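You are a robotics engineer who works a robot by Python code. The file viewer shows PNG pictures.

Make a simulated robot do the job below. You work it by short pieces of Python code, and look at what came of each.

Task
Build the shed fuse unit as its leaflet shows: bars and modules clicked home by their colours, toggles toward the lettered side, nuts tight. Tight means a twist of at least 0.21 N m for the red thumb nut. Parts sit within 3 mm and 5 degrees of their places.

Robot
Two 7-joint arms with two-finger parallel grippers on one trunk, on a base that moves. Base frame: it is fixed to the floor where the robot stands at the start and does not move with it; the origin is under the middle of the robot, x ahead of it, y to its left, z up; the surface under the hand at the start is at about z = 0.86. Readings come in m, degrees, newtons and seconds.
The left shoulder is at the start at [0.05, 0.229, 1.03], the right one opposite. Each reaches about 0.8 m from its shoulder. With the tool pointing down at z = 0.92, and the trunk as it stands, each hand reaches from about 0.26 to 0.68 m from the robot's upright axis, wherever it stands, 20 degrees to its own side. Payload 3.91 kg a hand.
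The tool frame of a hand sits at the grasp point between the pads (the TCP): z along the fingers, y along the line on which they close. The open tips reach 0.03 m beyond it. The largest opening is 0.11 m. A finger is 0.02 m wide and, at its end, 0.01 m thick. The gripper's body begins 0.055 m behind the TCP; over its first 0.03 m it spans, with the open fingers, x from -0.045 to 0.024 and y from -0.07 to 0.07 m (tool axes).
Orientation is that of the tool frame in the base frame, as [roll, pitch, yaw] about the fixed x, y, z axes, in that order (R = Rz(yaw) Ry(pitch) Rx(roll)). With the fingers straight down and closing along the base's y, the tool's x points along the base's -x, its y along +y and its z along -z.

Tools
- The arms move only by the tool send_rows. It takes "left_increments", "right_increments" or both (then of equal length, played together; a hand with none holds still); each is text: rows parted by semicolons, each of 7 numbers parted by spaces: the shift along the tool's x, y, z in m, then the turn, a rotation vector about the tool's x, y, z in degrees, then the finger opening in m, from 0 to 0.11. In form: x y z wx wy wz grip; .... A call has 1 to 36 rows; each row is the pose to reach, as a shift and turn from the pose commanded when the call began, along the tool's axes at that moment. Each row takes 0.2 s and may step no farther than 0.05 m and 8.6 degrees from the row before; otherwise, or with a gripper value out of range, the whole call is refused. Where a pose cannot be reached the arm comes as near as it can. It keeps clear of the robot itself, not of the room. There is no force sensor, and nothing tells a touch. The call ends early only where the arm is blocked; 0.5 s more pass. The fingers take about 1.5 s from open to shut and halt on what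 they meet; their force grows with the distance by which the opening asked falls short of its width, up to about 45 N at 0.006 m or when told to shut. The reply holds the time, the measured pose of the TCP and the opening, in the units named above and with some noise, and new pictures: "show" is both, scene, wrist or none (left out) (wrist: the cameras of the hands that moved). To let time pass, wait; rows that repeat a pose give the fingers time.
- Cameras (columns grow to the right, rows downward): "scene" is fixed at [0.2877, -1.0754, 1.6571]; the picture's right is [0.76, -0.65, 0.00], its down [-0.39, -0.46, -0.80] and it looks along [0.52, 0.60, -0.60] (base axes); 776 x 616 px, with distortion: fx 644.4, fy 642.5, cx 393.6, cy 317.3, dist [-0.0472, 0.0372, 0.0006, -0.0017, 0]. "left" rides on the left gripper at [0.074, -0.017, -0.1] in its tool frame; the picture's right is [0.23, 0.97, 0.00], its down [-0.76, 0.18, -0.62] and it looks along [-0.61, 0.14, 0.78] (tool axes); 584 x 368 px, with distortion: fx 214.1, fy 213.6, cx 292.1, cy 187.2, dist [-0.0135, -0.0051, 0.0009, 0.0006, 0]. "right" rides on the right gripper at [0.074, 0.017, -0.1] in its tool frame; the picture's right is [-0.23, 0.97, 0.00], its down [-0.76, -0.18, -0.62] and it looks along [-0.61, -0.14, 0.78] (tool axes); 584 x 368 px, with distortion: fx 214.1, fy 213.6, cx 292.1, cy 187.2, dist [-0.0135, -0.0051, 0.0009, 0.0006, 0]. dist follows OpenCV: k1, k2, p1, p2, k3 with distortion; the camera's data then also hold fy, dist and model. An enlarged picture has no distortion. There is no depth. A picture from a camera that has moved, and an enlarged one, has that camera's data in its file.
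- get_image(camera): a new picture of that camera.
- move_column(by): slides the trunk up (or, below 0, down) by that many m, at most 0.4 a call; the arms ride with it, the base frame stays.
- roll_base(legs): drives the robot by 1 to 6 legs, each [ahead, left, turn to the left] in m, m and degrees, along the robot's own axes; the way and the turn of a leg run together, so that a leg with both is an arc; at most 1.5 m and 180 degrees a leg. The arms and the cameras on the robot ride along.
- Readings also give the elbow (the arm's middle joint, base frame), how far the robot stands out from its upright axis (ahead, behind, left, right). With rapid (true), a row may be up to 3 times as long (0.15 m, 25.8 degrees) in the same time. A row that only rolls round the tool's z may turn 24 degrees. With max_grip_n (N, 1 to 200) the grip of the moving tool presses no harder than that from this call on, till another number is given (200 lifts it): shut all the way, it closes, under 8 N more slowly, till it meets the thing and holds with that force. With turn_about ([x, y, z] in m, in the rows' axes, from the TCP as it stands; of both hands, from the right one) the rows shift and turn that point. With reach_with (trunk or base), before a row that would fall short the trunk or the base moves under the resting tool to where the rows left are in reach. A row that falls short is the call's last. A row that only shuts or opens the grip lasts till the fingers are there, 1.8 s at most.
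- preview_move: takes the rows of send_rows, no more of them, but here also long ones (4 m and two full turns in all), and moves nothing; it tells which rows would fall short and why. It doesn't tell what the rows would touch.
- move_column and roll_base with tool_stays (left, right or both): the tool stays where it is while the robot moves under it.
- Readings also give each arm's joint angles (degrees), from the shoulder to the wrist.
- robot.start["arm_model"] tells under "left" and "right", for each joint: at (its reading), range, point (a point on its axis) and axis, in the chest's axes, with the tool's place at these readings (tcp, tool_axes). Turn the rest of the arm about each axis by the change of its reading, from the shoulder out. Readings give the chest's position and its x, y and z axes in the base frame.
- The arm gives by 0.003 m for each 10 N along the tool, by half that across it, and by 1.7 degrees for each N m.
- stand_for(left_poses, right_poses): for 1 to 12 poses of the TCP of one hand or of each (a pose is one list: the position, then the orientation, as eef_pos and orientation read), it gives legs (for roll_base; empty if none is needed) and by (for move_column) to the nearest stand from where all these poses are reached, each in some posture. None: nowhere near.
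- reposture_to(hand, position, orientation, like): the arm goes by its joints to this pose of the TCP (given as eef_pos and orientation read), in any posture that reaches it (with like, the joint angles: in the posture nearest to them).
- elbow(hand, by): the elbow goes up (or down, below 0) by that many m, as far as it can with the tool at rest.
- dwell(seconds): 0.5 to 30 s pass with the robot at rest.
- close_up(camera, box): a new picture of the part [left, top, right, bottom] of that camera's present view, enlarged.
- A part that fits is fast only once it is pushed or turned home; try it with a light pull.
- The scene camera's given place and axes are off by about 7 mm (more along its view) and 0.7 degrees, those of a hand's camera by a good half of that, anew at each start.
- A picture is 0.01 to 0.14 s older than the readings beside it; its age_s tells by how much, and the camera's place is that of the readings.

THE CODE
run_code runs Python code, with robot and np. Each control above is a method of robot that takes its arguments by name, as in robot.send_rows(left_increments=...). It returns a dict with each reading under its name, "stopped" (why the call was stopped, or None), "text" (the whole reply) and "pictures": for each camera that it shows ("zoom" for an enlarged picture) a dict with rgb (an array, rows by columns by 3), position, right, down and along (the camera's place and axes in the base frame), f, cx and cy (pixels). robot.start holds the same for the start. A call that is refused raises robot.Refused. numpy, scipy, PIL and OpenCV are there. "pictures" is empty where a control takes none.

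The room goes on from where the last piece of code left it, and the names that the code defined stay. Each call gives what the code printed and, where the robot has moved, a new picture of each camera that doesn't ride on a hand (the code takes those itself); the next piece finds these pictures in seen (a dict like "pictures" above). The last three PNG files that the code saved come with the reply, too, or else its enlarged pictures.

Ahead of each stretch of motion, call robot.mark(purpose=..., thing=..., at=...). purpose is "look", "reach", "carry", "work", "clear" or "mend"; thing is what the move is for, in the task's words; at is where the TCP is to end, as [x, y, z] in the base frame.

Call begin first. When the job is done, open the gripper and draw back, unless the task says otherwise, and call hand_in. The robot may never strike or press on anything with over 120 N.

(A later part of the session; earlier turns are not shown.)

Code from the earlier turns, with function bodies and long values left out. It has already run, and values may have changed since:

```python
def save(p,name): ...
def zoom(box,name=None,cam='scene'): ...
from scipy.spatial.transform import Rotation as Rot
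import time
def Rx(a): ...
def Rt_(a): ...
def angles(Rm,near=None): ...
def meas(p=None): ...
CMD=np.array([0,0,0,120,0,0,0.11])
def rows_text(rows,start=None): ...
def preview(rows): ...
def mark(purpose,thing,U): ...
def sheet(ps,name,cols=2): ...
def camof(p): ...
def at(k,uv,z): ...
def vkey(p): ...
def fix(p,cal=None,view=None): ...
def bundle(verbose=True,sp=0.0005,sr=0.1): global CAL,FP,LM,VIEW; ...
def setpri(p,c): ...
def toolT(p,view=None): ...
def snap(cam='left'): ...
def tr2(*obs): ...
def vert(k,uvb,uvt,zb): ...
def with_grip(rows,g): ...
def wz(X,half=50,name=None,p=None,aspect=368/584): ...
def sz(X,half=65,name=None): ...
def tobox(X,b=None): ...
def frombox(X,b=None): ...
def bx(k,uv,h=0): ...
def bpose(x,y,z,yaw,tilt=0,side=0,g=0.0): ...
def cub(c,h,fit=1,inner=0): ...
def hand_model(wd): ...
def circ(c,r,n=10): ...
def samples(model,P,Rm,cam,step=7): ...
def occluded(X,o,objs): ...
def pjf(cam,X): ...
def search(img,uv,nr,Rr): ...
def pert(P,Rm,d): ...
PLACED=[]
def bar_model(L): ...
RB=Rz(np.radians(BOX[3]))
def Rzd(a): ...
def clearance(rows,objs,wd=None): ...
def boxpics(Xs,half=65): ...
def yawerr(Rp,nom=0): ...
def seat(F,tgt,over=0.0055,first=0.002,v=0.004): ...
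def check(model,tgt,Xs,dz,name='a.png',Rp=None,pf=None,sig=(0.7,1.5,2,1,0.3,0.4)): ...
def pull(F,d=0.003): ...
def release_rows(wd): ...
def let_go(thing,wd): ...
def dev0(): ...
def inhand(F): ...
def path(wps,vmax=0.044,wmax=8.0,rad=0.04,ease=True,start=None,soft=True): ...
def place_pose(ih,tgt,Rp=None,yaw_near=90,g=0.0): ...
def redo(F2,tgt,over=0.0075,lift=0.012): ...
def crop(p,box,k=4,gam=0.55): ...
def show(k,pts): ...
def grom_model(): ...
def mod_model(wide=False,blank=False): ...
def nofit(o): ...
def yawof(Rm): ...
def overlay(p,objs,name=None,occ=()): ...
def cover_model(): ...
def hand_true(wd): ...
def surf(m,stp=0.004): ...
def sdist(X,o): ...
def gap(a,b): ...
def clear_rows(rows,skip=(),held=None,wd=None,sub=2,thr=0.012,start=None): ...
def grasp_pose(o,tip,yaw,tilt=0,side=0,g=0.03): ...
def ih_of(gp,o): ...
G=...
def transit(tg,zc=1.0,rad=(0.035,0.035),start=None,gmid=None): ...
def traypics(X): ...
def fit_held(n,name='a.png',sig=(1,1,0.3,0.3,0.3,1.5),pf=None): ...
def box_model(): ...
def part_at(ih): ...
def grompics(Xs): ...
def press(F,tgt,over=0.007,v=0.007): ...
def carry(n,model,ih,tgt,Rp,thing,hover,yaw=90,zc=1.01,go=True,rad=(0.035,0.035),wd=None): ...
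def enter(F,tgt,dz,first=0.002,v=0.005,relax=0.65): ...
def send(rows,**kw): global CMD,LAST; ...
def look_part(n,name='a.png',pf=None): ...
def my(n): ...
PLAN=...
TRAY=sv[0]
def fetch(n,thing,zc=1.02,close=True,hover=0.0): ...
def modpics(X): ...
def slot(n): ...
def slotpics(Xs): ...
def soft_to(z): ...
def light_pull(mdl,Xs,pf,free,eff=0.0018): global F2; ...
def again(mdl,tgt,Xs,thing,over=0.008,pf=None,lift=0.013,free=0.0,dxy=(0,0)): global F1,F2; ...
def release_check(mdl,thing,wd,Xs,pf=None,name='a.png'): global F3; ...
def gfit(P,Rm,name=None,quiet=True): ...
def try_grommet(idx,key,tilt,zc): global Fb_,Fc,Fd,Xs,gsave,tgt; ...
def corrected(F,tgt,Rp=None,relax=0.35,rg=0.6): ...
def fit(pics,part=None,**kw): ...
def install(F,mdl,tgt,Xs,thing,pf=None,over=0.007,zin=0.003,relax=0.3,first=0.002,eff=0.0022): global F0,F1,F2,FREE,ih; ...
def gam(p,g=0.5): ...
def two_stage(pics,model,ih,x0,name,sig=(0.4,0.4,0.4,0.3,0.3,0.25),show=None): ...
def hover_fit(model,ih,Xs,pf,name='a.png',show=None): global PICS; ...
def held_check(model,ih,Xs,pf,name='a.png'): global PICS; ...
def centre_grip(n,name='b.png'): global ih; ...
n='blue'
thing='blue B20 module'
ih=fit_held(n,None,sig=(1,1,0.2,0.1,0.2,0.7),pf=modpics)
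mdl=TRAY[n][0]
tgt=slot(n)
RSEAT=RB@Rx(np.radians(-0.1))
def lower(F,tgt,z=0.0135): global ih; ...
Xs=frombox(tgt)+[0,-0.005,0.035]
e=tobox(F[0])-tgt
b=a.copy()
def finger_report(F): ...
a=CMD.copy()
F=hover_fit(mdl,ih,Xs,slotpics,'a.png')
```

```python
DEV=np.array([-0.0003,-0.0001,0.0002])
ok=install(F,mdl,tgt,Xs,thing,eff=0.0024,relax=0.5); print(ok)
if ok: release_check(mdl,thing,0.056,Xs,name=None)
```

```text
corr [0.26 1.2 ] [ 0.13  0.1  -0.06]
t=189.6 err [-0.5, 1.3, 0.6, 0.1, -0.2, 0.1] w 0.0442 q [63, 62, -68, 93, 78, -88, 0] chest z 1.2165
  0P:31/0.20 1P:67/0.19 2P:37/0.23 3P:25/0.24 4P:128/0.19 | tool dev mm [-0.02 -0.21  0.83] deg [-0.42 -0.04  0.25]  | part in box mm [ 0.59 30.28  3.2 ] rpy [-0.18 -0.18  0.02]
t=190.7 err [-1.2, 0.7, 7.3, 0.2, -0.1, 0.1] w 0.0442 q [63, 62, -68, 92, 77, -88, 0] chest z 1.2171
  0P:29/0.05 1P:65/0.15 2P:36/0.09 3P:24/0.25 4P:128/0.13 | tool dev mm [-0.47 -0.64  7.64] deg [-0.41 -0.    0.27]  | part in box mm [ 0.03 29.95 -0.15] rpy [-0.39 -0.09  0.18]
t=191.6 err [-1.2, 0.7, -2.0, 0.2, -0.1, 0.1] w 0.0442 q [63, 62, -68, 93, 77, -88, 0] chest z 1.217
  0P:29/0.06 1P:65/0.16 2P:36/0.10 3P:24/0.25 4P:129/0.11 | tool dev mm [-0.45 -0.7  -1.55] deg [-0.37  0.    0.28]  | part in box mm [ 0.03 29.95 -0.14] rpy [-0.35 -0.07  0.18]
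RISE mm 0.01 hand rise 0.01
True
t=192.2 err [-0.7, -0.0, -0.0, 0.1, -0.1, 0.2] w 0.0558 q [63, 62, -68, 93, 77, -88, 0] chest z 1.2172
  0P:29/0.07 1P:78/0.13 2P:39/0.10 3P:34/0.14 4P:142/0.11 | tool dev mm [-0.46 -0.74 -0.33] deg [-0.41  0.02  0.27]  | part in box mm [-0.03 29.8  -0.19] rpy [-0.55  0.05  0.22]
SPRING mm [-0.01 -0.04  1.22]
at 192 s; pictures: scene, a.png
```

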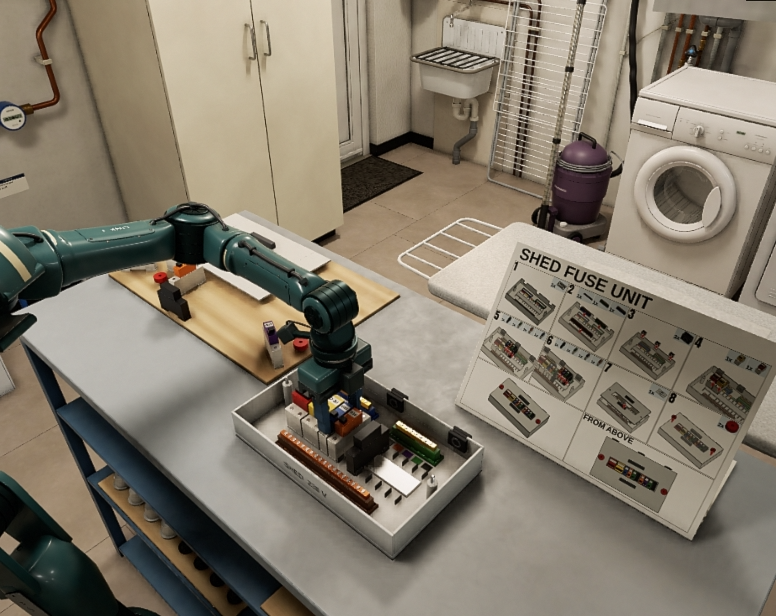

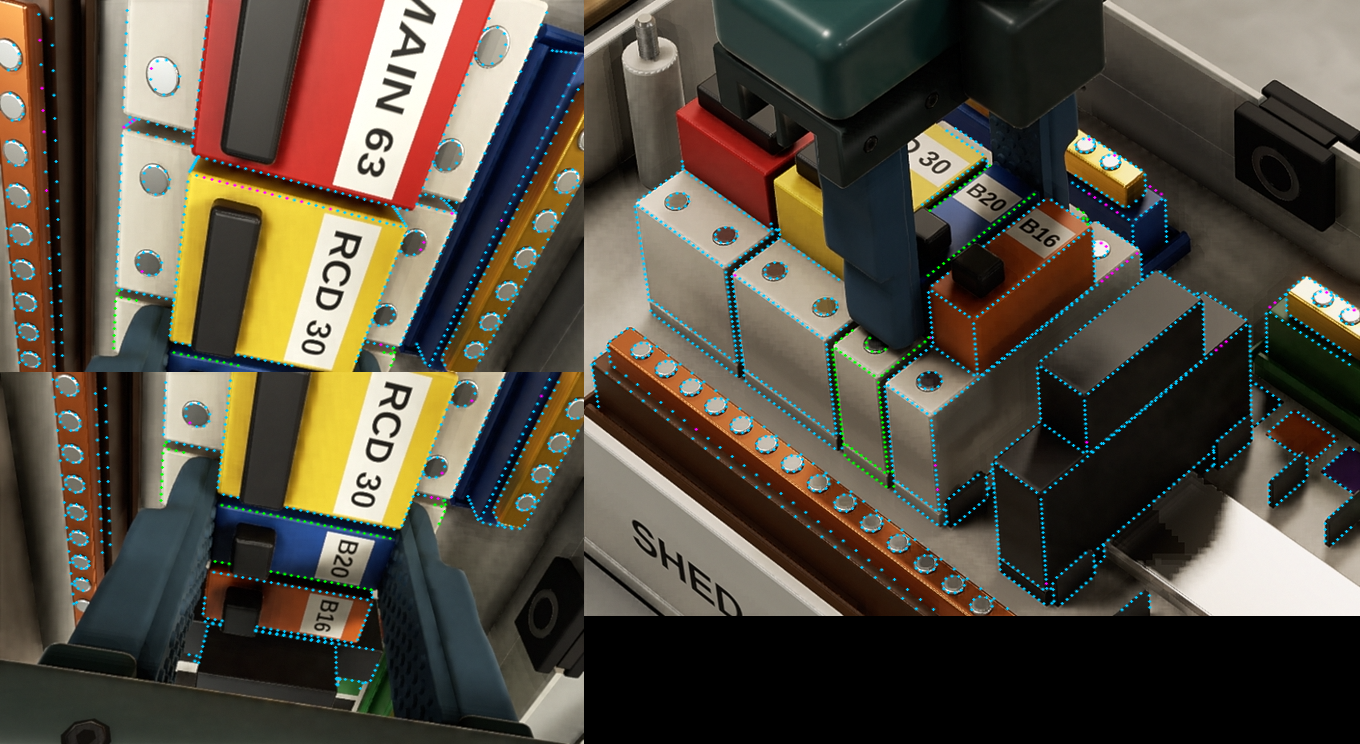

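```python
PLACED.append((mdl,frombox(slot(n)),RB))
def fit_held(n,name='a.png',sig=(1,1,0.2,0.15,0.2,0.8),pf=None):
    o=TRAY[n]; pics=(pf or traypics)(o[1]+[0,0,0.025])
    st_=[TRAY[k] if not k.startswith('nut') else nofit(TRAY[k]) for k in TRAY if k!=n and np.linalg.norm(TRAY[k][1][:2]-o[1][:2])<0.25]
    F=fit(pics,o,held=False,sig=sig,vsig=(1.0,0.12),usebox=False,rads=(2.0,1.3,0.9,0.6,0.45),x0=dev0()*0.7+[0,-0.0005,0],static=st_,name=name)
    ih=inhand(F); ih0=ih_of(CMD,o); print('in hand',(ih[0]*1000).round(2),'rot',np.degrees(Rot.from_matrix(ih[1]@ih0[1].T).as_rotvec()).round(2))
    return ih
n='green2'; thing='green B6 module'
if fetch(n,thing,zc=1.02,close=False,hover=0.026): centre_grip(n)
```

```text
20 every row is in reach {('hand', 'p7'): (0.0049, 0), ('hand', 'p8'): (0.006, 0), ('hand', 'p10'): (0.0049, 0), ('hand', 'green2'): (0.0096, 19)}
t=196.7 err [-1.5, 4.2, -0.0, 0.1, -0.1, 0.0] w 0.0558 q [76, 126, -104, 62, 110, -72, -1] chest z 1.2144
  0P:229/0.14 1P:220/0.15 2P:130/0.16 | tool dev mm [-1.65  1.42  0.36] deg [ 0.09 -0.22  0.09]  | part [0.725  0.0696 0.8685] rpy [-0.    0.   95.27]
shift [  0.82  -0.64 -26.26]
t=198.9 err [-0.6, 2.0, 0.5, -0.1, 0.0, 0.1] w 0.0443 q [80, 125, -109, 61, 110, -69, -2] chest z 1.2144
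  0P:183/0.12 1P:205/0.11 2P:89/0.18 | tool dev mm [-0.55  0.1   0.84] deg [ 0.14 -0.05 -0.18]  | part [0.7252 0.0689 0.8684] rpy [ 0.08  0.01 95.36]
in hand [ 0.62 -0.41 78.05] rot [ 0.14  0.14 -0.27]
at 199 s; pictures: scene, b.png, a.png
```

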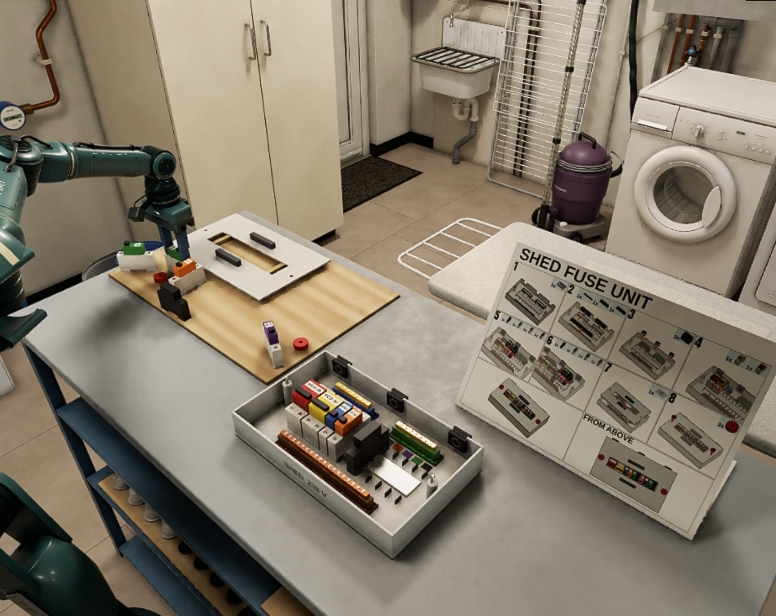

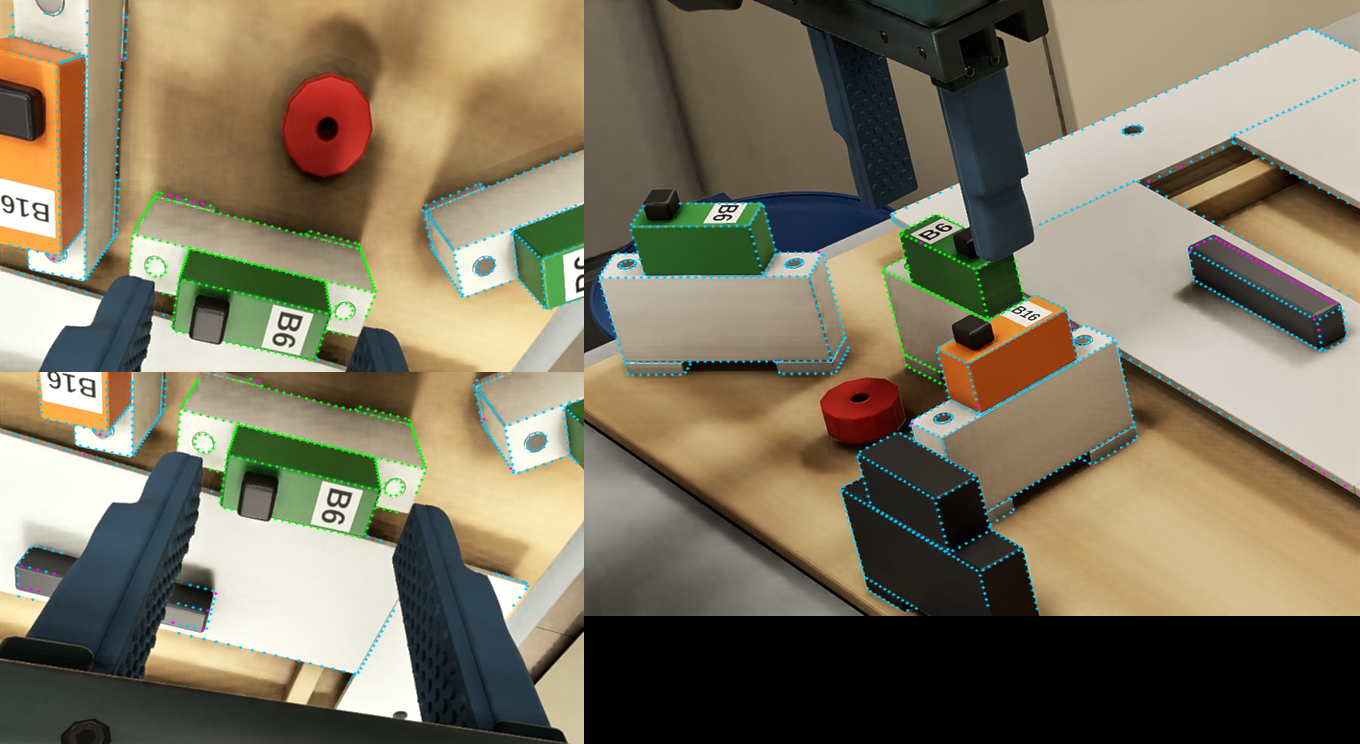

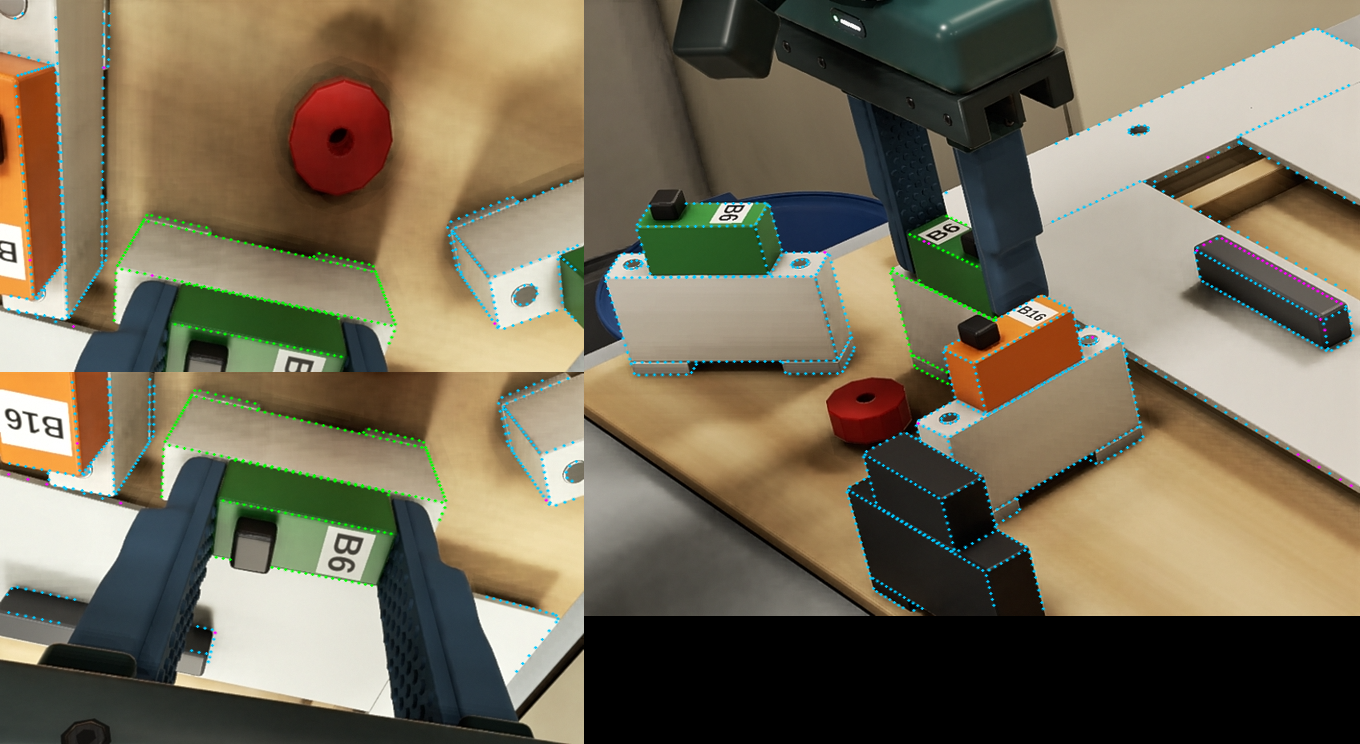

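```python
mdl=TRAY[n][0]; tgt=slot(n)
DEV=np.array([0.0002,-0.0007,0.0002])
tg,ok=carry(n,mdl,ih,tgt,RB,thing,0.078,yaw=90,zc=1.048,rad=(0.028,0.018))
Xs=frombox(tgt)+[0,-0.005,0.075]
if ok is True:
    F=hover_fit(mdl,ih,Xs,slotpics,'b.png'); e=tobox(F[0])-tgt
    if abs(e[0])<0.003 and abs(e[1])<0.003:
        DEV=np.array([-0.0003,-0.0002,0.0002])
        lower(F,tgt,0.0225); Xs=frombox(tgt)+[0,-0.005,0.035]
        F=hover_fit(mdl,ih,Xs,slotpics,'a.png'); finger_report(F); print(tgt)
```

```text
[ 0.6164 -0.5979  0.9463 90.0846 -0.0704  0.      0.    ] 22 every row is in reach {('part', 'p8'): (0.0077, 21)}
t=203.8 err [-0.3, -1.3, 0.5, 0.2, 0.2, -0.0] w 0.0443 q [70, 53, -60, 86, 77, -103, 0] chest z 1.2151
  0P:165/0.09 1P:201/0.10 2P:120/0.10 3P:88/0.08 4P:266/0.12 | tool dev mm [-0.95 -2.1   0.59] deg [ 0.22 -0.09  0.32]  | part in box mm [ -0.94 -10.85  78.67] rpy [ 0.59 -0.12  0.39]
corr [0.74 0.26] [-0.41  0.07 -0.23]
t=205.2 err [-1.3, 0.9, 0.5, -0.1, -0.0, 0.0] w 0.0443 q [63, 54, -61, 86, 74, -95, -2] chest z 1.2151
  0P:107/0.13 1P:140/0.14 2P:85/0.11 3P:59/0.06 4P:186/0.14 | tool dev mm [-0.1  -0.23  0.22] deg [-0.23 -0.13  0.09]  | part in box mm [ 0.9  -9.36 22.28] rpy [-0.35 -0.22 -0.04]
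finger tip in box [-21.17  -9.53  69.88]
finger tip in box [23.13 -9.75 69.93]
[0, np.float64(-0.01002), 0.0]
at 205 s; pictures: scene, b.png, a.png
```

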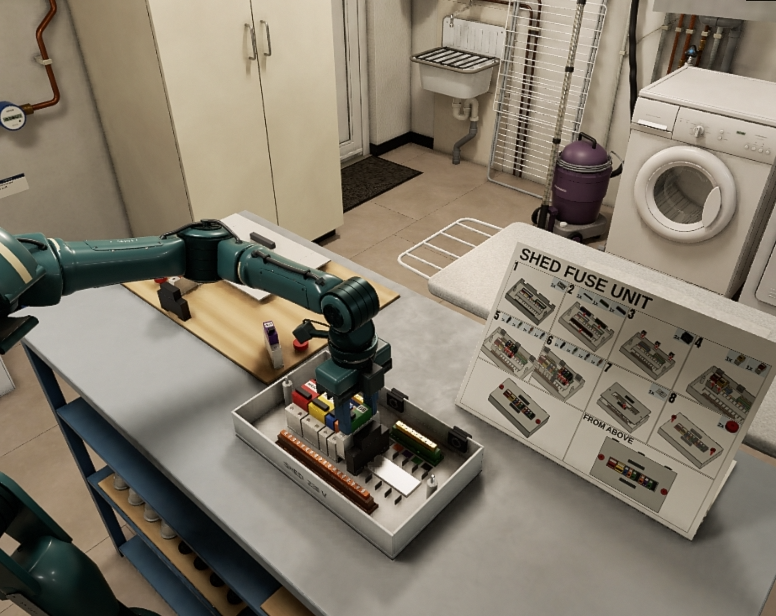

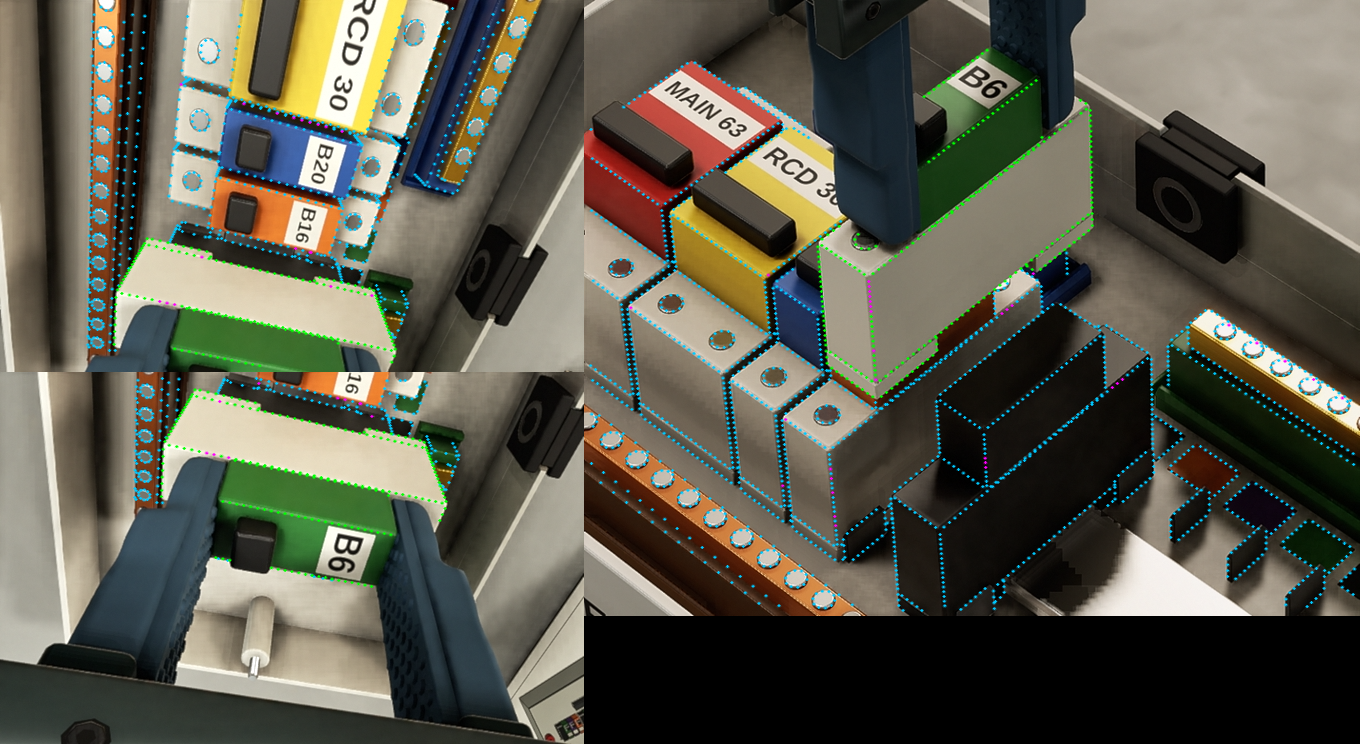

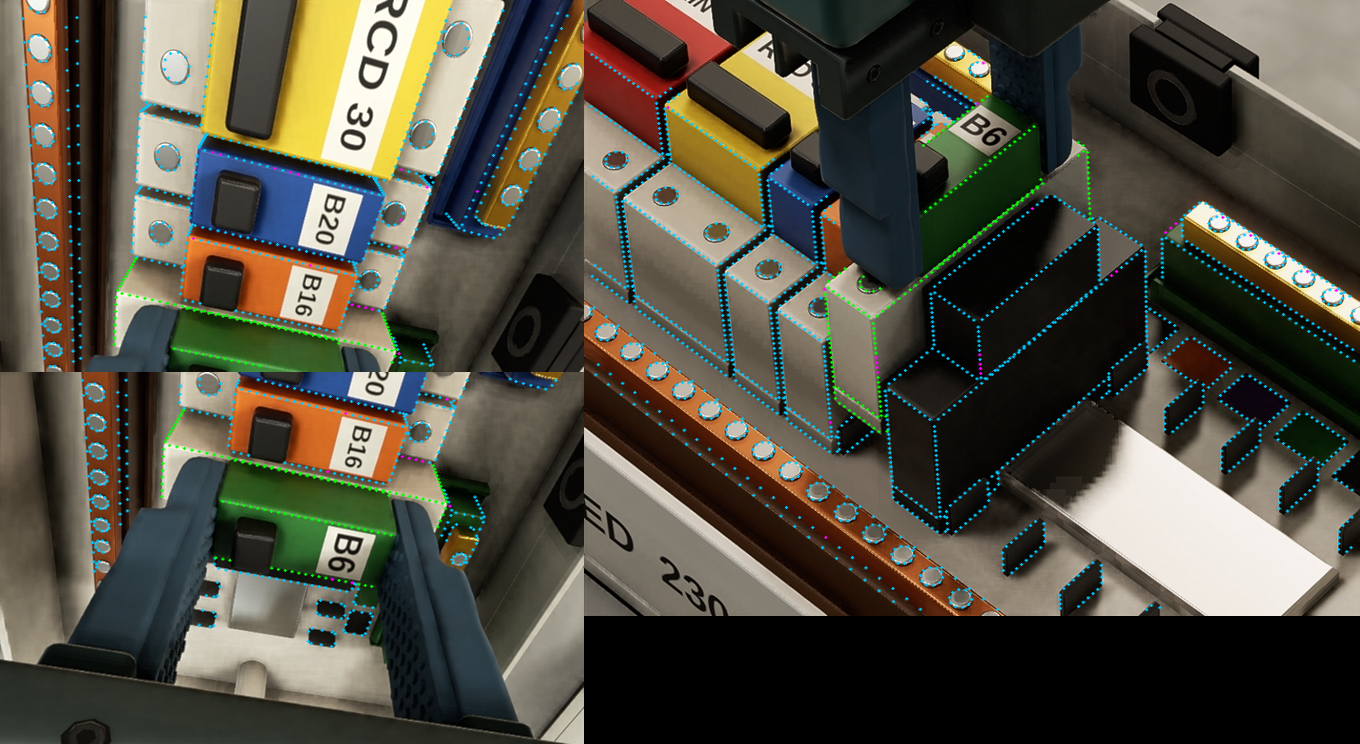

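```python
mark('work',thing,CMD[:3]-[0,0,0.022]); ih=inhand(F)
a=CMD.copy(); a[0]-=0.0006; a[1]-=0.0003; a[2]-=0.002; b=a.copy(); b[2]-=0.008
send(path([a,b],vmax=0.004,rad=0.001)); F=hover_fit(mdl,ih,Xs,slotpics,'a.png'); e=tobox(F[0])-tgt
if abs(e[0])<0.002 and abs(e[1])<0.002 and e[2]<0.0145:
    DEV=F[2]-CMD[:3]-np.r_[np.sign(e[:2])*np.minimum(np.abs(e[:2]),0.0008),0]
    ok=install(F,mdl,tgt,Xs,thing,eff=0.0025,relax=0.4,first=0.0012); print(ok)
    if ok: release_check(mdl,thing,0.056,Xs,name=None)
```

```text
t=206.5 err [-0.3, 0.7, 0.2, 0.0, -0.0, 0.0] w 0.0443 q [62, 53, -61, 86, 73, -94, -2] chest z 1.2151
  0P:51/0.16 1P:82/0.13 2P:44/0.10 3P:34/0.11 4P:140/0.10 | tool dev mm [-0.14 -0.74 -0.1 ] deg [-0.2  -0.1   0.11]  | part in box mm [  0.23 -10.17  11.82] rpy [-0.27 -0.23  0.06]
corr [-0.14 -0.01] [ 0.1   0.14 -0.03]
t=207.7 err [0.5, -0.3, 1.0, 0.0, 0.1, 0.2] w 0.0443 q [62, 53, -61, 84, 73, -94, -2] chest z 1.2151
  0P:44/0.16 1P:73/0.15 2P:41/0.12 3P:26/0.11 4P:135/0.16 | tool dev mm [ 0.26 -0.9   1.1 ] deg [0.06 0.12 0.11]  | part in box mm [ 0.18 -9.95  4.05] rpy [0.17 0.13 0.07]
t=208.8 err [-0.5, 1.8, 7.8, 0.0, 0.3, -0.0] w 0.0443 q [61, 52, -62, 84, 73, -93, -2] chest z 1.2137
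  0P:40/0.10 1P:74/0.18 2P:41/0.15 3P:29/0.20 4P:133/0.14 | tool dev mm [-0.17 -0.98  8.04] deg [ 0.11 -0.14  0.14]  | part in box mm [ 0.13 -9.87 -0.15] rpy [-0.08 -0.18  0.07]
t=209.8 err [-0.5, 1.8, -1.6, 0.0, 0.3, -0.0] w 0.0443 q [61, 53, -61, 85, 73, -93, -2] chest z 1.2128
  0P:40/0.10 1P:74/0.20 2P:41/0.14 3P:29/0.24 4P:132/0.13 | tool dev mm [-0.17 -0.97 -1.4 ] deg [ 0.1  -0.14  0.13]  | part in box mm [ 0.12 -9.85 -0.17] rpy [-0.11 -0.16  0.09]
RISE mm -0.02 hand rise 0.0
True
t=210.6 err [0.0, 0.2, 0.1, 0.2, 0.2, 0.0] w 0.0562 q [62, 53, -61, 85, 73, -93, -2] chest z 1.213
  0P:46/0.10 1P:89/0.15 2P:51/0.11 3P:39/0.15 4P:149/0.13 | tool dev mm [ 0.06 -0.94  1.11] deg [ 0.07 -0.15  0.14]  | part in box mm [  0.06 -10.15  -0.18] rpy [-0.46 -0.01  0.03]
SPRING mm [0.22 0.03 2.5 ]
at 211 s; pictures: scene, a.png
```

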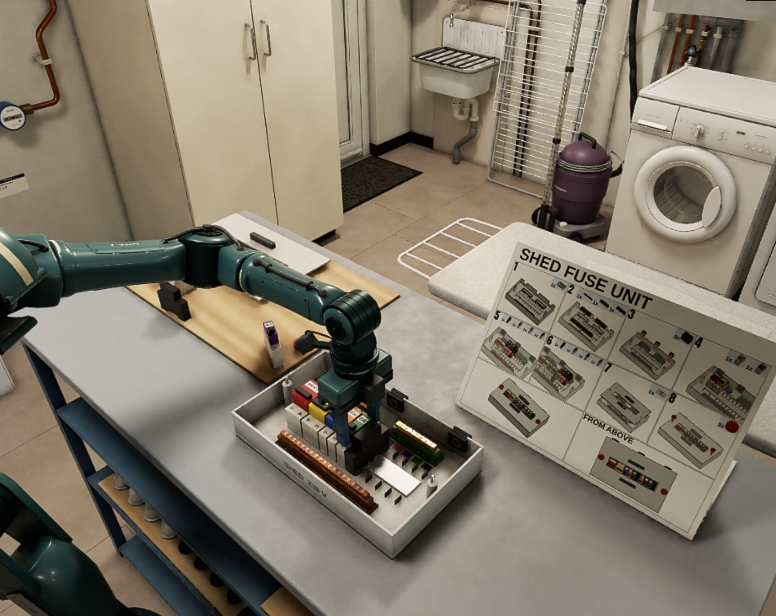

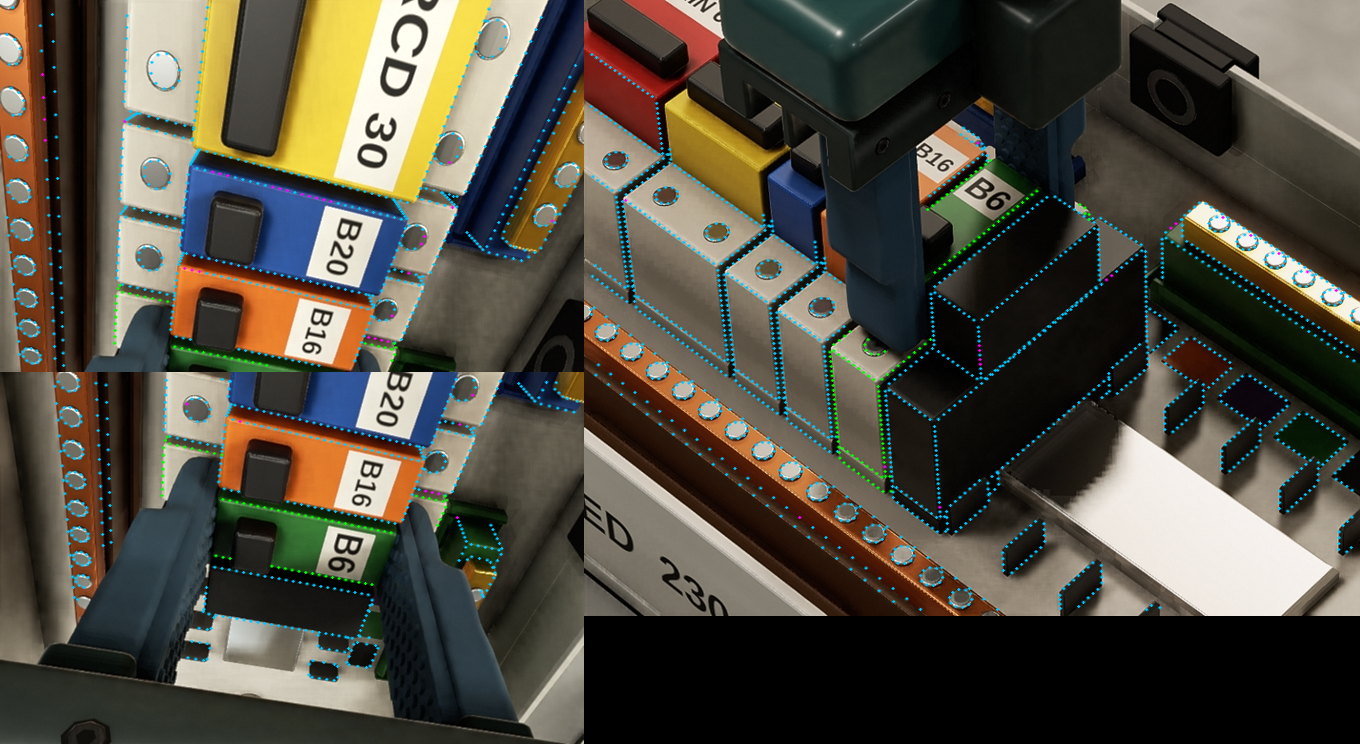

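```python
PLACED.append((mdl,frombox(slot('green2')),RB))
import inspect
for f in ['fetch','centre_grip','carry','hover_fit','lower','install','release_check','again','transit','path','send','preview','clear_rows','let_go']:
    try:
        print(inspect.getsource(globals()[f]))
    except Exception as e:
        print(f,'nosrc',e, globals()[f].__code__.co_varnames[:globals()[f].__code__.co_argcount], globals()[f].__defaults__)
print(PLAN); print(G); print(len(PLACED)); print(CMD); print(DEV); print(TRAY.keys())
```

```text
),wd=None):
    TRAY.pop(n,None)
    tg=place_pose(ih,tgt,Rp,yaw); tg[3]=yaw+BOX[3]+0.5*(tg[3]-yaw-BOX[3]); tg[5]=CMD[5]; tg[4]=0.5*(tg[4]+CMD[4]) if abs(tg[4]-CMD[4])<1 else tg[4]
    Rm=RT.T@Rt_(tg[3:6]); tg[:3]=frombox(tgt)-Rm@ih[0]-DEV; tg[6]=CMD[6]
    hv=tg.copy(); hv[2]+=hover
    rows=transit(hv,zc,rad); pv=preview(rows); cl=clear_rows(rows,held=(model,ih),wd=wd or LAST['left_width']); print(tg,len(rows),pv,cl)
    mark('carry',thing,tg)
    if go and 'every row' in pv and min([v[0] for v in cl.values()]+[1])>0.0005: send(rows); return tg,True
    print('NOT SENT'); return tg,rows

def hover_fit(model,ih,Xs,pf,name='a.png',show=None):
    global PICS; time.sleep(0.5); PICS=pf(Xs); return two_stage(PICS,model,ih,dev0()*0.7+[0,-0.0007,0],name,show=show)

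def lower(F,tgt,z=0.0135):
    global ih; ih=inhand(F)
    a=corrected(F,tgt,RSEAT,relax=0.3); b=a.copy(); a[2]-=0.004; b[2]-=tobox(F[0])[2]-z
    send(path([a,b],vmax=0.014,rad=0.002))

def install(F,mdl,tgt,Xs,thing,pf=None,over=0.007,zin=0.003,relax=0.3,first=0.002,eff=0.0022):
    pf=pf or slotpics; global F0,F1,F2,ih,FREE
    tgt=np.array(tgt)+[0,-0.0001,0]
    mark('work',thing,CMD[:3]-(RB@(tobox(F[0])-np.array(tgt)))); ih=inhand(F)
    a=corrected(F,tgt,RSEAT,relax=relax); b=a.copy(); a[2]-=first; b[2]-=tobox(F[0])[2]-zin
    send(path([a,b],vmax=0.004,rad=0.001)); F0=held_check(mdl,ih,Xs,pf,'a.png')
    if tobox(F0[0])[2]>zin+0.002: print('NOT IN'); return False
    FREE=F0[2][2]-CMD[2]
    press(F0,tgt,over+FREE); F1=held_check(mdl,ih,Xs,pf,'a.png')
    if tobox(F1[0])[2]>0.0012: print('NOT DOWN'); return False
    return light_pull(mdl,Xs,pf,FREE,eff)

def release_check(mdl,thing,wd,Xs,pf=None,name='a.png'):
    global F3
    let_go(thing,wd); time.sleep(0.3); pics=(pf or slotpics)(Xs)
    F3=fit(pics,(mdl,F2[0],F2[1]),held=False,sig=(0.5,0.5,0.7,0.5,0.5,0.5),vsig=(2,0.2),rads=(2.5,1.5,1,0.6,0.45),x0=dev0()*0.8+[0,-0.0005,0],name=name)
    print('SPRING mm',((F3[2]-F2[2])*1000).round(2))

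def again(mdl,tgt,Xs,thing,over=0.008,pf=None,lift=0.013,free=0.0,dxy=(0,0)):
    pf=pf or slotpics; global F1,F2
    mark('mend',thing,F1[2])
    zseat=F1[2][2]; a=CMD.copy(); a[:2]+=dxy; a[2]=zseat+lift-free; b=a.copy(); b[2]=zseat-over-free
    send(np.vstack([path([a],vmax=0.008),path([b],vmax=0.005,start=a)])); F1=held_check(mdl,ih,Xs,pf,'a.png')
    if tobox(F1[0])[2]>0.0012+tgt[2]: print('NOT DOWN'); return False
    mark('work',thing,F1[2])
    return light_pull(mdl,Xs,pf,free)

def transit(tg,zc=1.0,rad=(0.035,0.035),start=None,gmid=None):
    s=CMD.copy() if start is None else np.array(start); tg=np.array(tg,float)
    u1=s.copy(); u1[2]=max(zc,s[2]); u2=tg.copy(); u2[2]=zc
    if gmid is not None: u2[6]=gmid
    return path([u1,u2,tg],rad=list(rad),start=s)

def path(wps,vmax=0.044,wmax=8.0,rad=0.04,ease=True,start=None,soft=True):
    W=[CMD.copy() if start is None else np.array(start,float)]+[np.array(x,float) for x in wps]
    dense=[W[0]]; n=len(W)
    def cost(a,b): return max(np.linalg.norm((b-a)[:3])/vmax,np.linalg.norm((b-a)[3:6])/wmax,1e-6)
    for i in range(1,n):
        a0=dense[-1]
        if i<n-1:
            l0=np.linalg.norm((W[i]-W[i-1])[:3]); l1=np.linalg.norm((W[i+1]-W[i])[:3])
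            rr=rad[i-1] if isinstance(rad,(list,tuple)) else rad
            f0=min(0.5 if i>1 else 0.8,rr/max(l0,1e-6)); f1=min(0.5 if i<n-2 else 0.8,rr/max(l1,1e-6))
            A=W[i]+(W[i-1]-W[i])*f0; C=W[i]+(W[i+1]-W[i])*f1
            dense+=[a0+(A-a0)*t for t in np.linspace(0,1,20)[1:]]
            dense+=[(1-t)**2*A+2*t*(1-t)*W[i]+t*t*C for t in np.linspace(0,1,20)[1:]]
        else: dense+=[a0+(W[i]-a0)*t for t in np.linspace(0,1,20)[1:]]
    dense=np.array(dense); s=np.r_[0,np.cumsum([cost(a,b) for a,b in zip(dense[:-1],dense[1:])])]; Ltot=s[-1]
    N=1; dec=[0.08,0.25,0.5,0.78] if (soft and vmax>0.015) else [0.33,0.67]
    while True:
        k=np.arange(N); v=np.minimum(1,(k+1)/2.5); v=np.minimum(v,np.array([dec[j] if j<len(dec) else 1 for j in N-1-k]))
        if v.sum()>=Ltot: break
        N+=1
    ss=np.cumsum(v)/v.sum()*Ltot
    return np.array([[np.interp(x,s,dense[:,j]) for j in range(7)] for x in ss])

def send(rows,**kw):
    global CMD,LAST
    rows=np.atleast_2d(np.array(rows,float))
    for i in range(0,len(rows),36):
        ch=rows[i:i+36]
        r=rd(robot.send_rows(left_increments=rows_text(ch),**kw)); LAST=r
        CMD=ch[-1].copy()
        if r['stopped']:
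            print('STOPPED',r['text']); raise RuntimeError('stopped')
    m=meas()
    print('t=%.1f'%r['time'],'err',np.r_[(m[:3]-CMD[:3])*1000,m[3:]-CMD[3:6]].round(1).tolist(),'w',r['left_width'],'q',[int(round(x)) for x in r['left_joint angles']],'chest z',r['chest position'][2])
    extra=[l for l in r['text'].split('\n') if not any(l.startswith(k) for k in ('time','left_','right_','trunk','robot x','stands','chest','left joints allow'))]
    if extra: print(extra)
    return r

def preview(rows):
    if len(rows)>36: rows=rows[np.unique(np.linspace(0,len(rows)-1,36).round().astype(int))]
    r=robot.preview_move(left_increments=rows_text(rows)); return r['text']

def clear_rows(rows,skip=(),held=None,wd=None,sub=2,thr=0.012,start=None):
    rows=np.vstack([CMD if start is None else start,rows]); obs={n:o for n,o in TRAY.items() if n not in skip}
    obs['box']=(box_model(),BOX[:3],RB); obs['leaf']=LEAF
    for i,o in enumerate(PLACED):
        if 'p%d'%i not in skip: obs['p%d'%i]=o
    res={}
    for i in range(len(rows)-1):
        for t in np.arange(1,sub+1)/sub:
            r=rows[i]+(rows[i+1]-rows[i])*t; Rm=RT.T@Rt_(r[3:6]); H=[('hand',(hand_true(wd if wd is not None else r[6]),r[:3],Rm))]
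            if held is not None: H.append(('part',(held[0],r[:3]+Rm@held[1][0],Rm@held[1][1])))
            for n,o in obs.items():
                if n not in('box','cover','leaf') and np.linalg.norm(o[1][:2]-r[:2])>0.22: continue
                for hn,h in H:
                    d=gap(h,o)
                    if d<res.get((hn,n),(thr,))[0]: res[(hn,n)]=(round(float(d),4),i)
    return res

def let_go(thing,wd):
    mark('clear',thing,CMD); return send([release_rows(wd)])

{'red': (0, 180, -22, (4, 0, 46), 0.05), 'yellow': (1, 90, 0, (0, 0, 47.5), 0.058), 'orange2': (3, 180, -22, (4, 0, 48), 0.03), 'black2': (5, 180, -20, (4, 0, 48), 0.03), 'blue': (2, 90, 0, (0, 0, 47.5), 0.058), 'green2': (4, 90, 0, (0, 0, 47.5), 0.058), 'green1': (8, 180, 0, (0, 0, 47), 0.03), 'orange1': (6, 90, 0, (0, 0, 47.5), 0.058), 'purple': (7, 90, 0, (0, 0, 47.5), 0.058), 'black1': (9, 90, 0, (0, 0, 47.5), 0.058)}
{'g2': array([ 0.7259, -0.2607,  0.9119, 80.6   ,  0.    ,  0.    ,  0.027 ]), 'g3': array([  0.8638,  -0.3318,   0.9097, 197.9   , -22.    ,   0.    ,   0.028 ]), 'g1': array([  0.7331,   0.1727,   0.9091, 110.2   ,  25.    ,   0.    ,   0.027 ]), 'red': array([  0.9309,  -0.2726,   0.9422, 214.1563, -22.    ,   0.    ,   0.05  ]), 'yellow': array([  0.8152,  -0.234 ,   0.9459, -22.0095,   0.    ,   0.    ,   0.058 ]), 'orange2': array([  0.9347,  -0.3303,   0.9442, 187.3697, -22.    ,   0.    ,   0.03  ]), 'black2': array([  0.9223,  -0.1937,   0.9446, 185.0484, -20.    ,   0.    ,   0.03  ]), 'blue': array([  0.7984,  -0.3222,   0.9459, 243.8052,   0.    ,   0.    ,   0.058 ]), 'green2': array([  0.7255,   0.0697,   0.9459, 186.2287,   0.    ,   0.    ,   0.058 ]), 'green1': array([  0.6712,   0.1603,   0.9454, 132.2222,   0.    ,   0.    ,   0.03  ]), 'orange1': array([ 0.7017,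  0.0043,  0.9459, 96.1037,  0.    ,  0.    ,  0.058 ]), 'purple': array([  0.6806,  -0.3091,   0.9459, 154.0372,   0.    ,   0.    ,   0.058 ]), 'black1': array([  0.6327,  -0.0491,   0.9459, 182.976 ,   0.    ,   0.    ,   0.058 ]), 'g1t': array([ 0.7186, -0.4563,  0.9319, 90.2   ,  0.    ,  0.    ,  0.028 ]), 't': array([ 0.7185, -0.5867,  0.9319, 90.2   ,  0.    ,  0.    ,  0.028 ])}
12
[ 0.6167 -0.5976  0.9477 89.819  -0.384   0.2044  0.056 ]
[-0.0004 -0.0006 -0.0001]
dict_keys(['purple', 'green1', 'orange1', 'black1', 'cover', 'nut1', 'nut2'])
at 211 s; pictures: none, as the robot has not moved
```

```python
from PIL import Image
r=robot.get_image(camera='scene'); Image.fromarray(r['pictures']['scene']['rgb']).resize((1552,1232)).save('a.png')
r=robot.get_image(camera='left'); Image.fromarray(r['pictures']['left']['rgb']).resize((1168,736)).save('b.png')
```

```text
at 211 s; pictures: a.png, b.png
```

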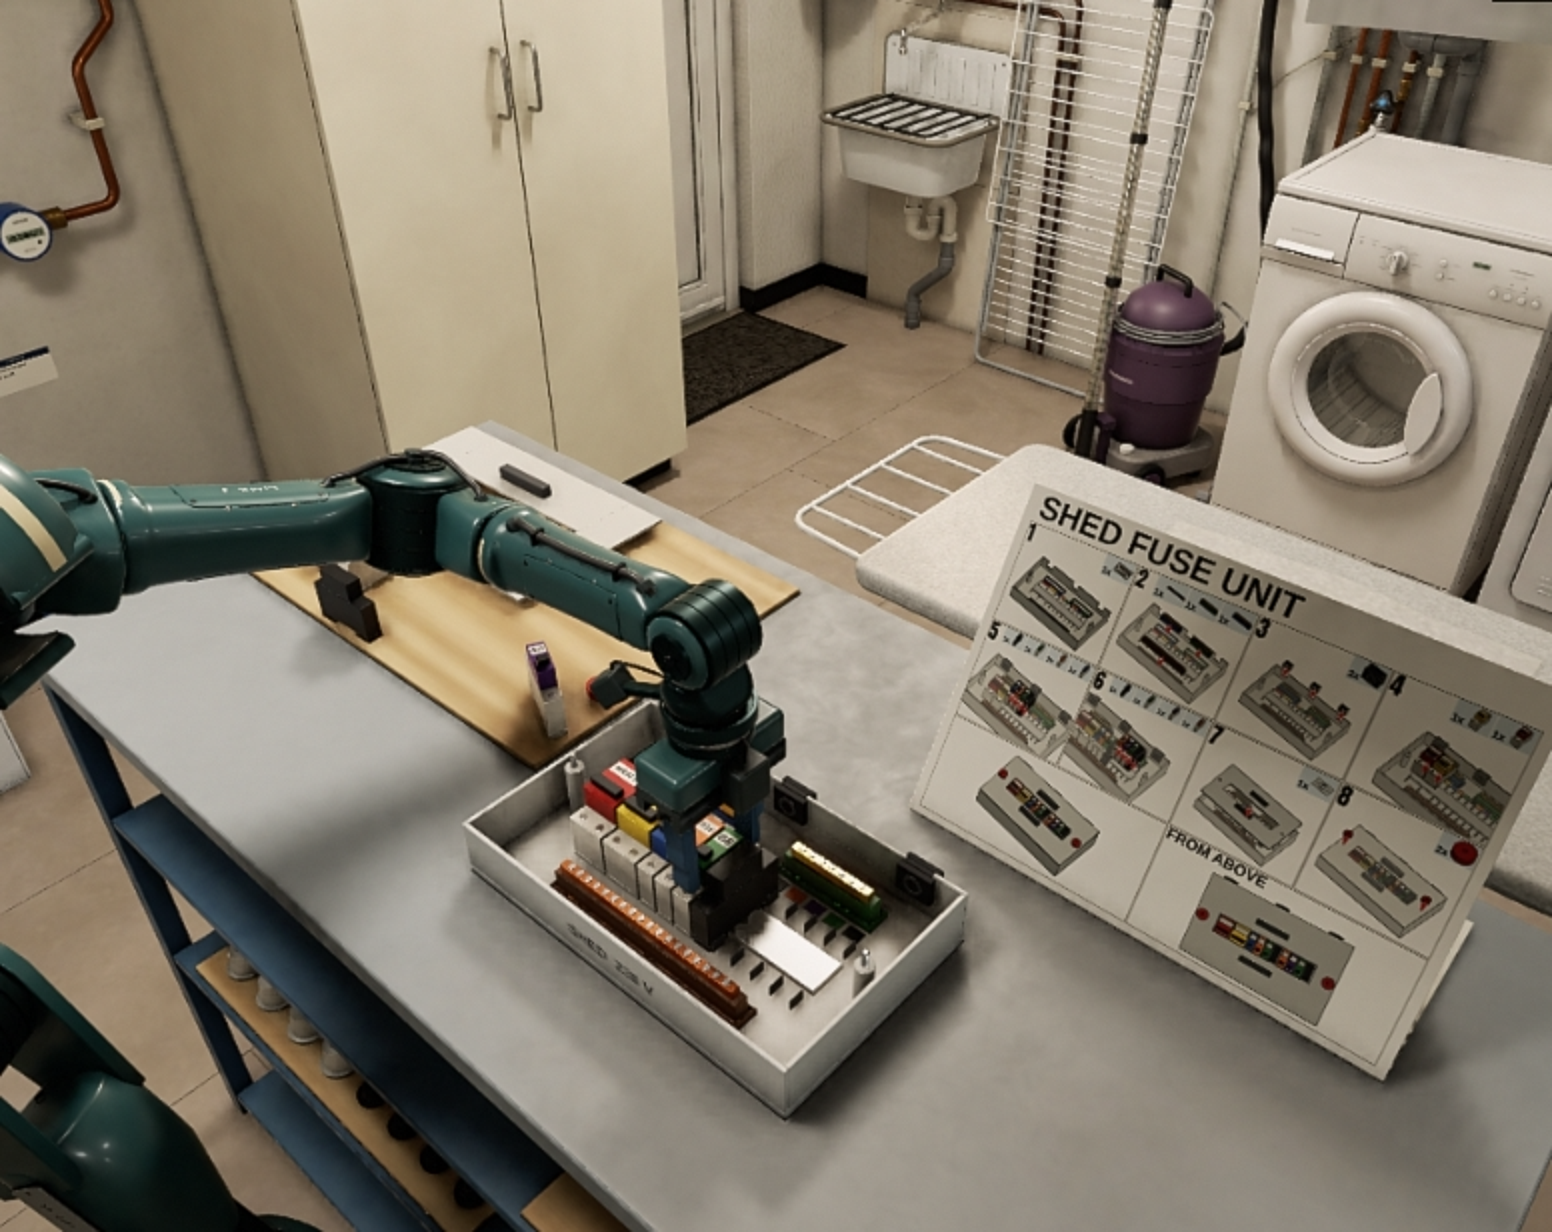

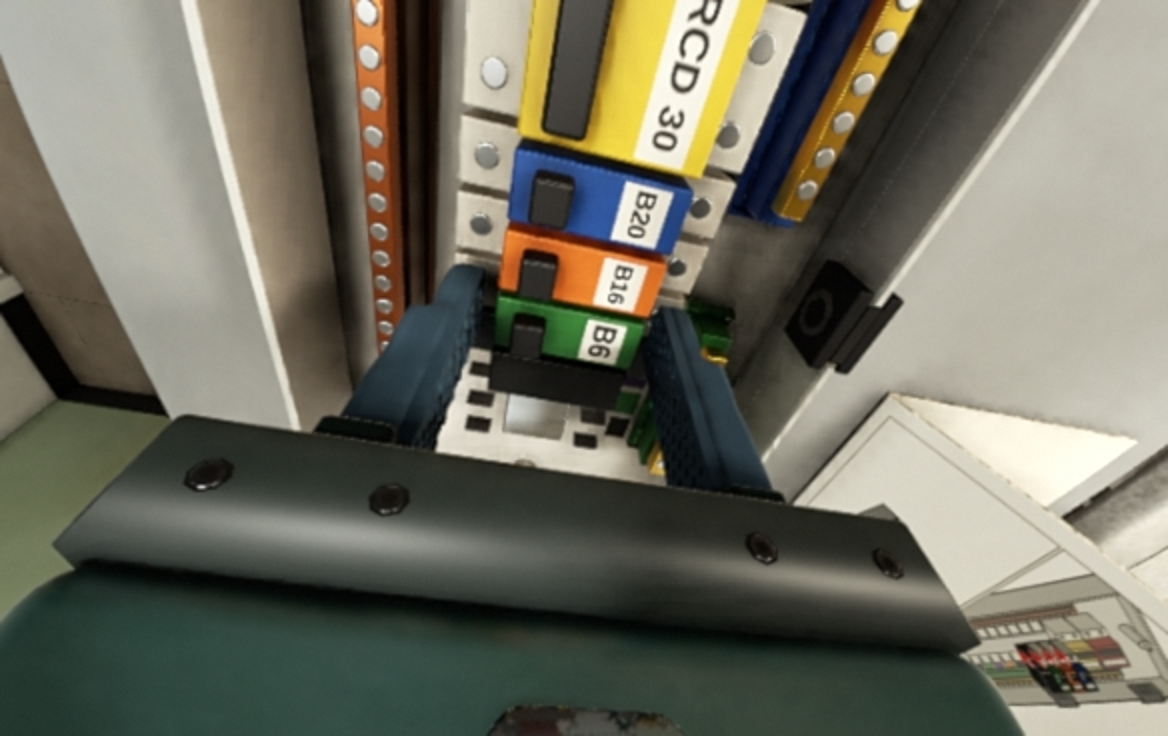

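```python
for n,sl in (('orange1',6),('purple',7),('green1',8),('black1',9)):
    PLAN[n]=(sl,90,0,(0,-2.0,47.5),0.058)
    y0={'orange1':96.1,'purple':154,'green1':42.2,'black1':183}[n]
    yw=yawof(TRAY[n][2])+90; yw+=360*round((y0-yw)/360)
    G[n]=grasp_pose(TRAY[n],PLAN[n][3],yw,0,0,0.058); print(n,G[n])
zoom([560,400,700,520],'b.png')
n='orange1'; thing='orange B16 module'
ok=fetch(n,thing,zc=1.02,close=False,hover=0.026)
if ok:
    time.sleep(0.3); save(snap(),'a.png')
```

```text
orange1 [ 0.7019  0.0023  0.9459 96.1037  0.      0.      0.058 ]
purple [  0.6823  -0.3099   0.9459 154.0372   0.       0.       0.058 ]
green1 [ 0.6698  0.159   0.9459 42.2222  0.      0.      0.058 ]
black1 [  0.6347  -0.049    0.9459 182.976    0.       0.       0.058 ]
20 every row is in reach {('hand', 'p8'): (0.0053, 0), ('hand', 'p9'): (0.0058, 0), ('hand', 'p11'): (0.0052, 0), ('hand', 'orange1'): (0.0096, 19)}
t=215.0 err [-3.6, 0.8, 1.9, -0.1, -0.0, -0.1] w 0.0562 q [70, 131, -101, 83, 107, -66, -76] chest z 1.2168
at 215 s; pictures: scene, b.png, a.png
```

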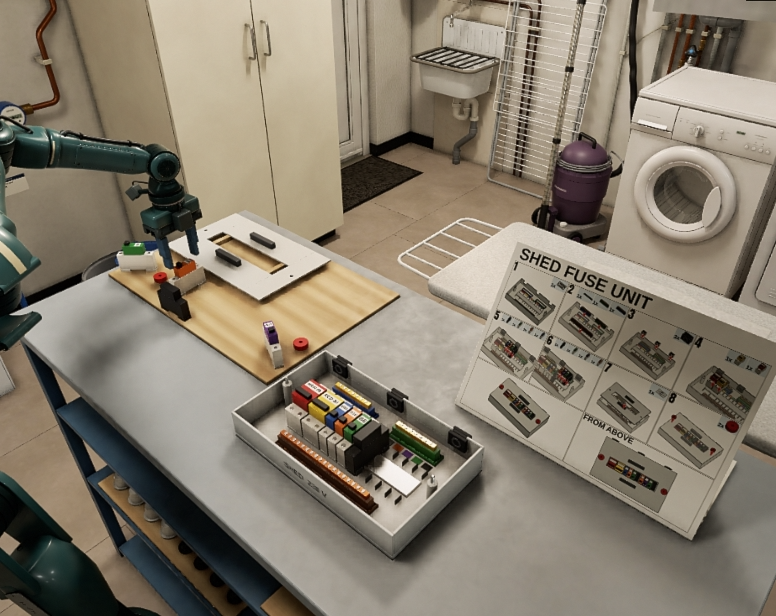

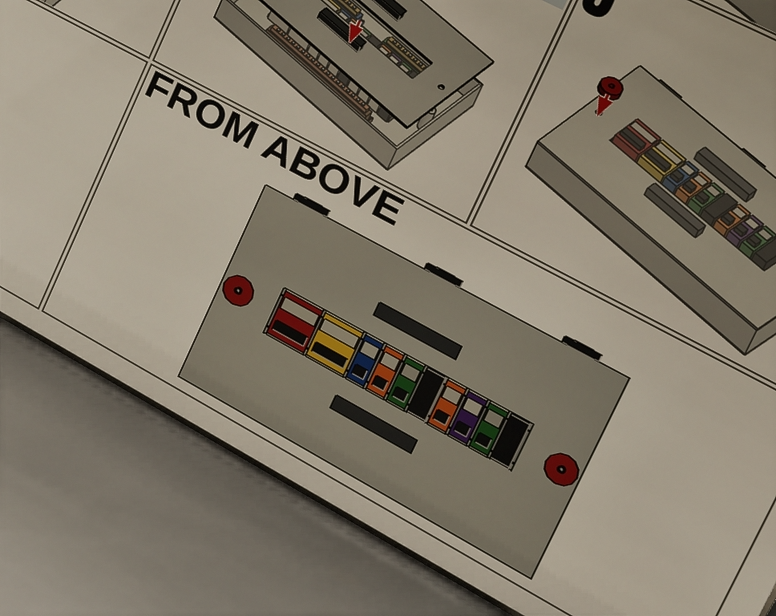

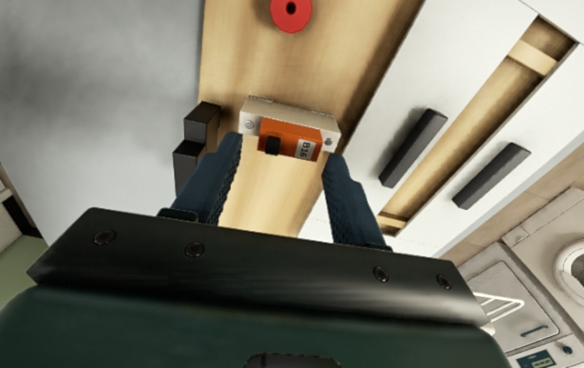

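```python
centre_grip(n)
```

```text
0P:226/0.11 1P:214/0.13 2P:207/0.25 | tool dev mm [-2.56 -0.03  2.69] deg [ 0.   -0.14 -0.16]  | part [0.7019 0.0048 0.8682] rpy [0.   0.   6.07]
shift [  2.07   0.84 -28.01]
t=217.5 err [-0.3, -0.4, -0.4, -0.1, 0.0, 0.0] w 0.0441 q [73, 128, -106, 80, 107, -63, -76] chest z 1.2168
  0P:206/0.10 1P:225/0.13 2P:137/0.21 | tool dev mm [-0.19 -0.35 -0.1 ] deg [-0.07 -0.12  0.04]  | part [0.7034 0.0049 0.8682] rpy [-0.03  0.    5.9 ]
in hand [ 2.24 -0.36 75.6 ] rot [0.11 0.05 0.21]
at 218 s; pictures: scene, b.png, a.png
```

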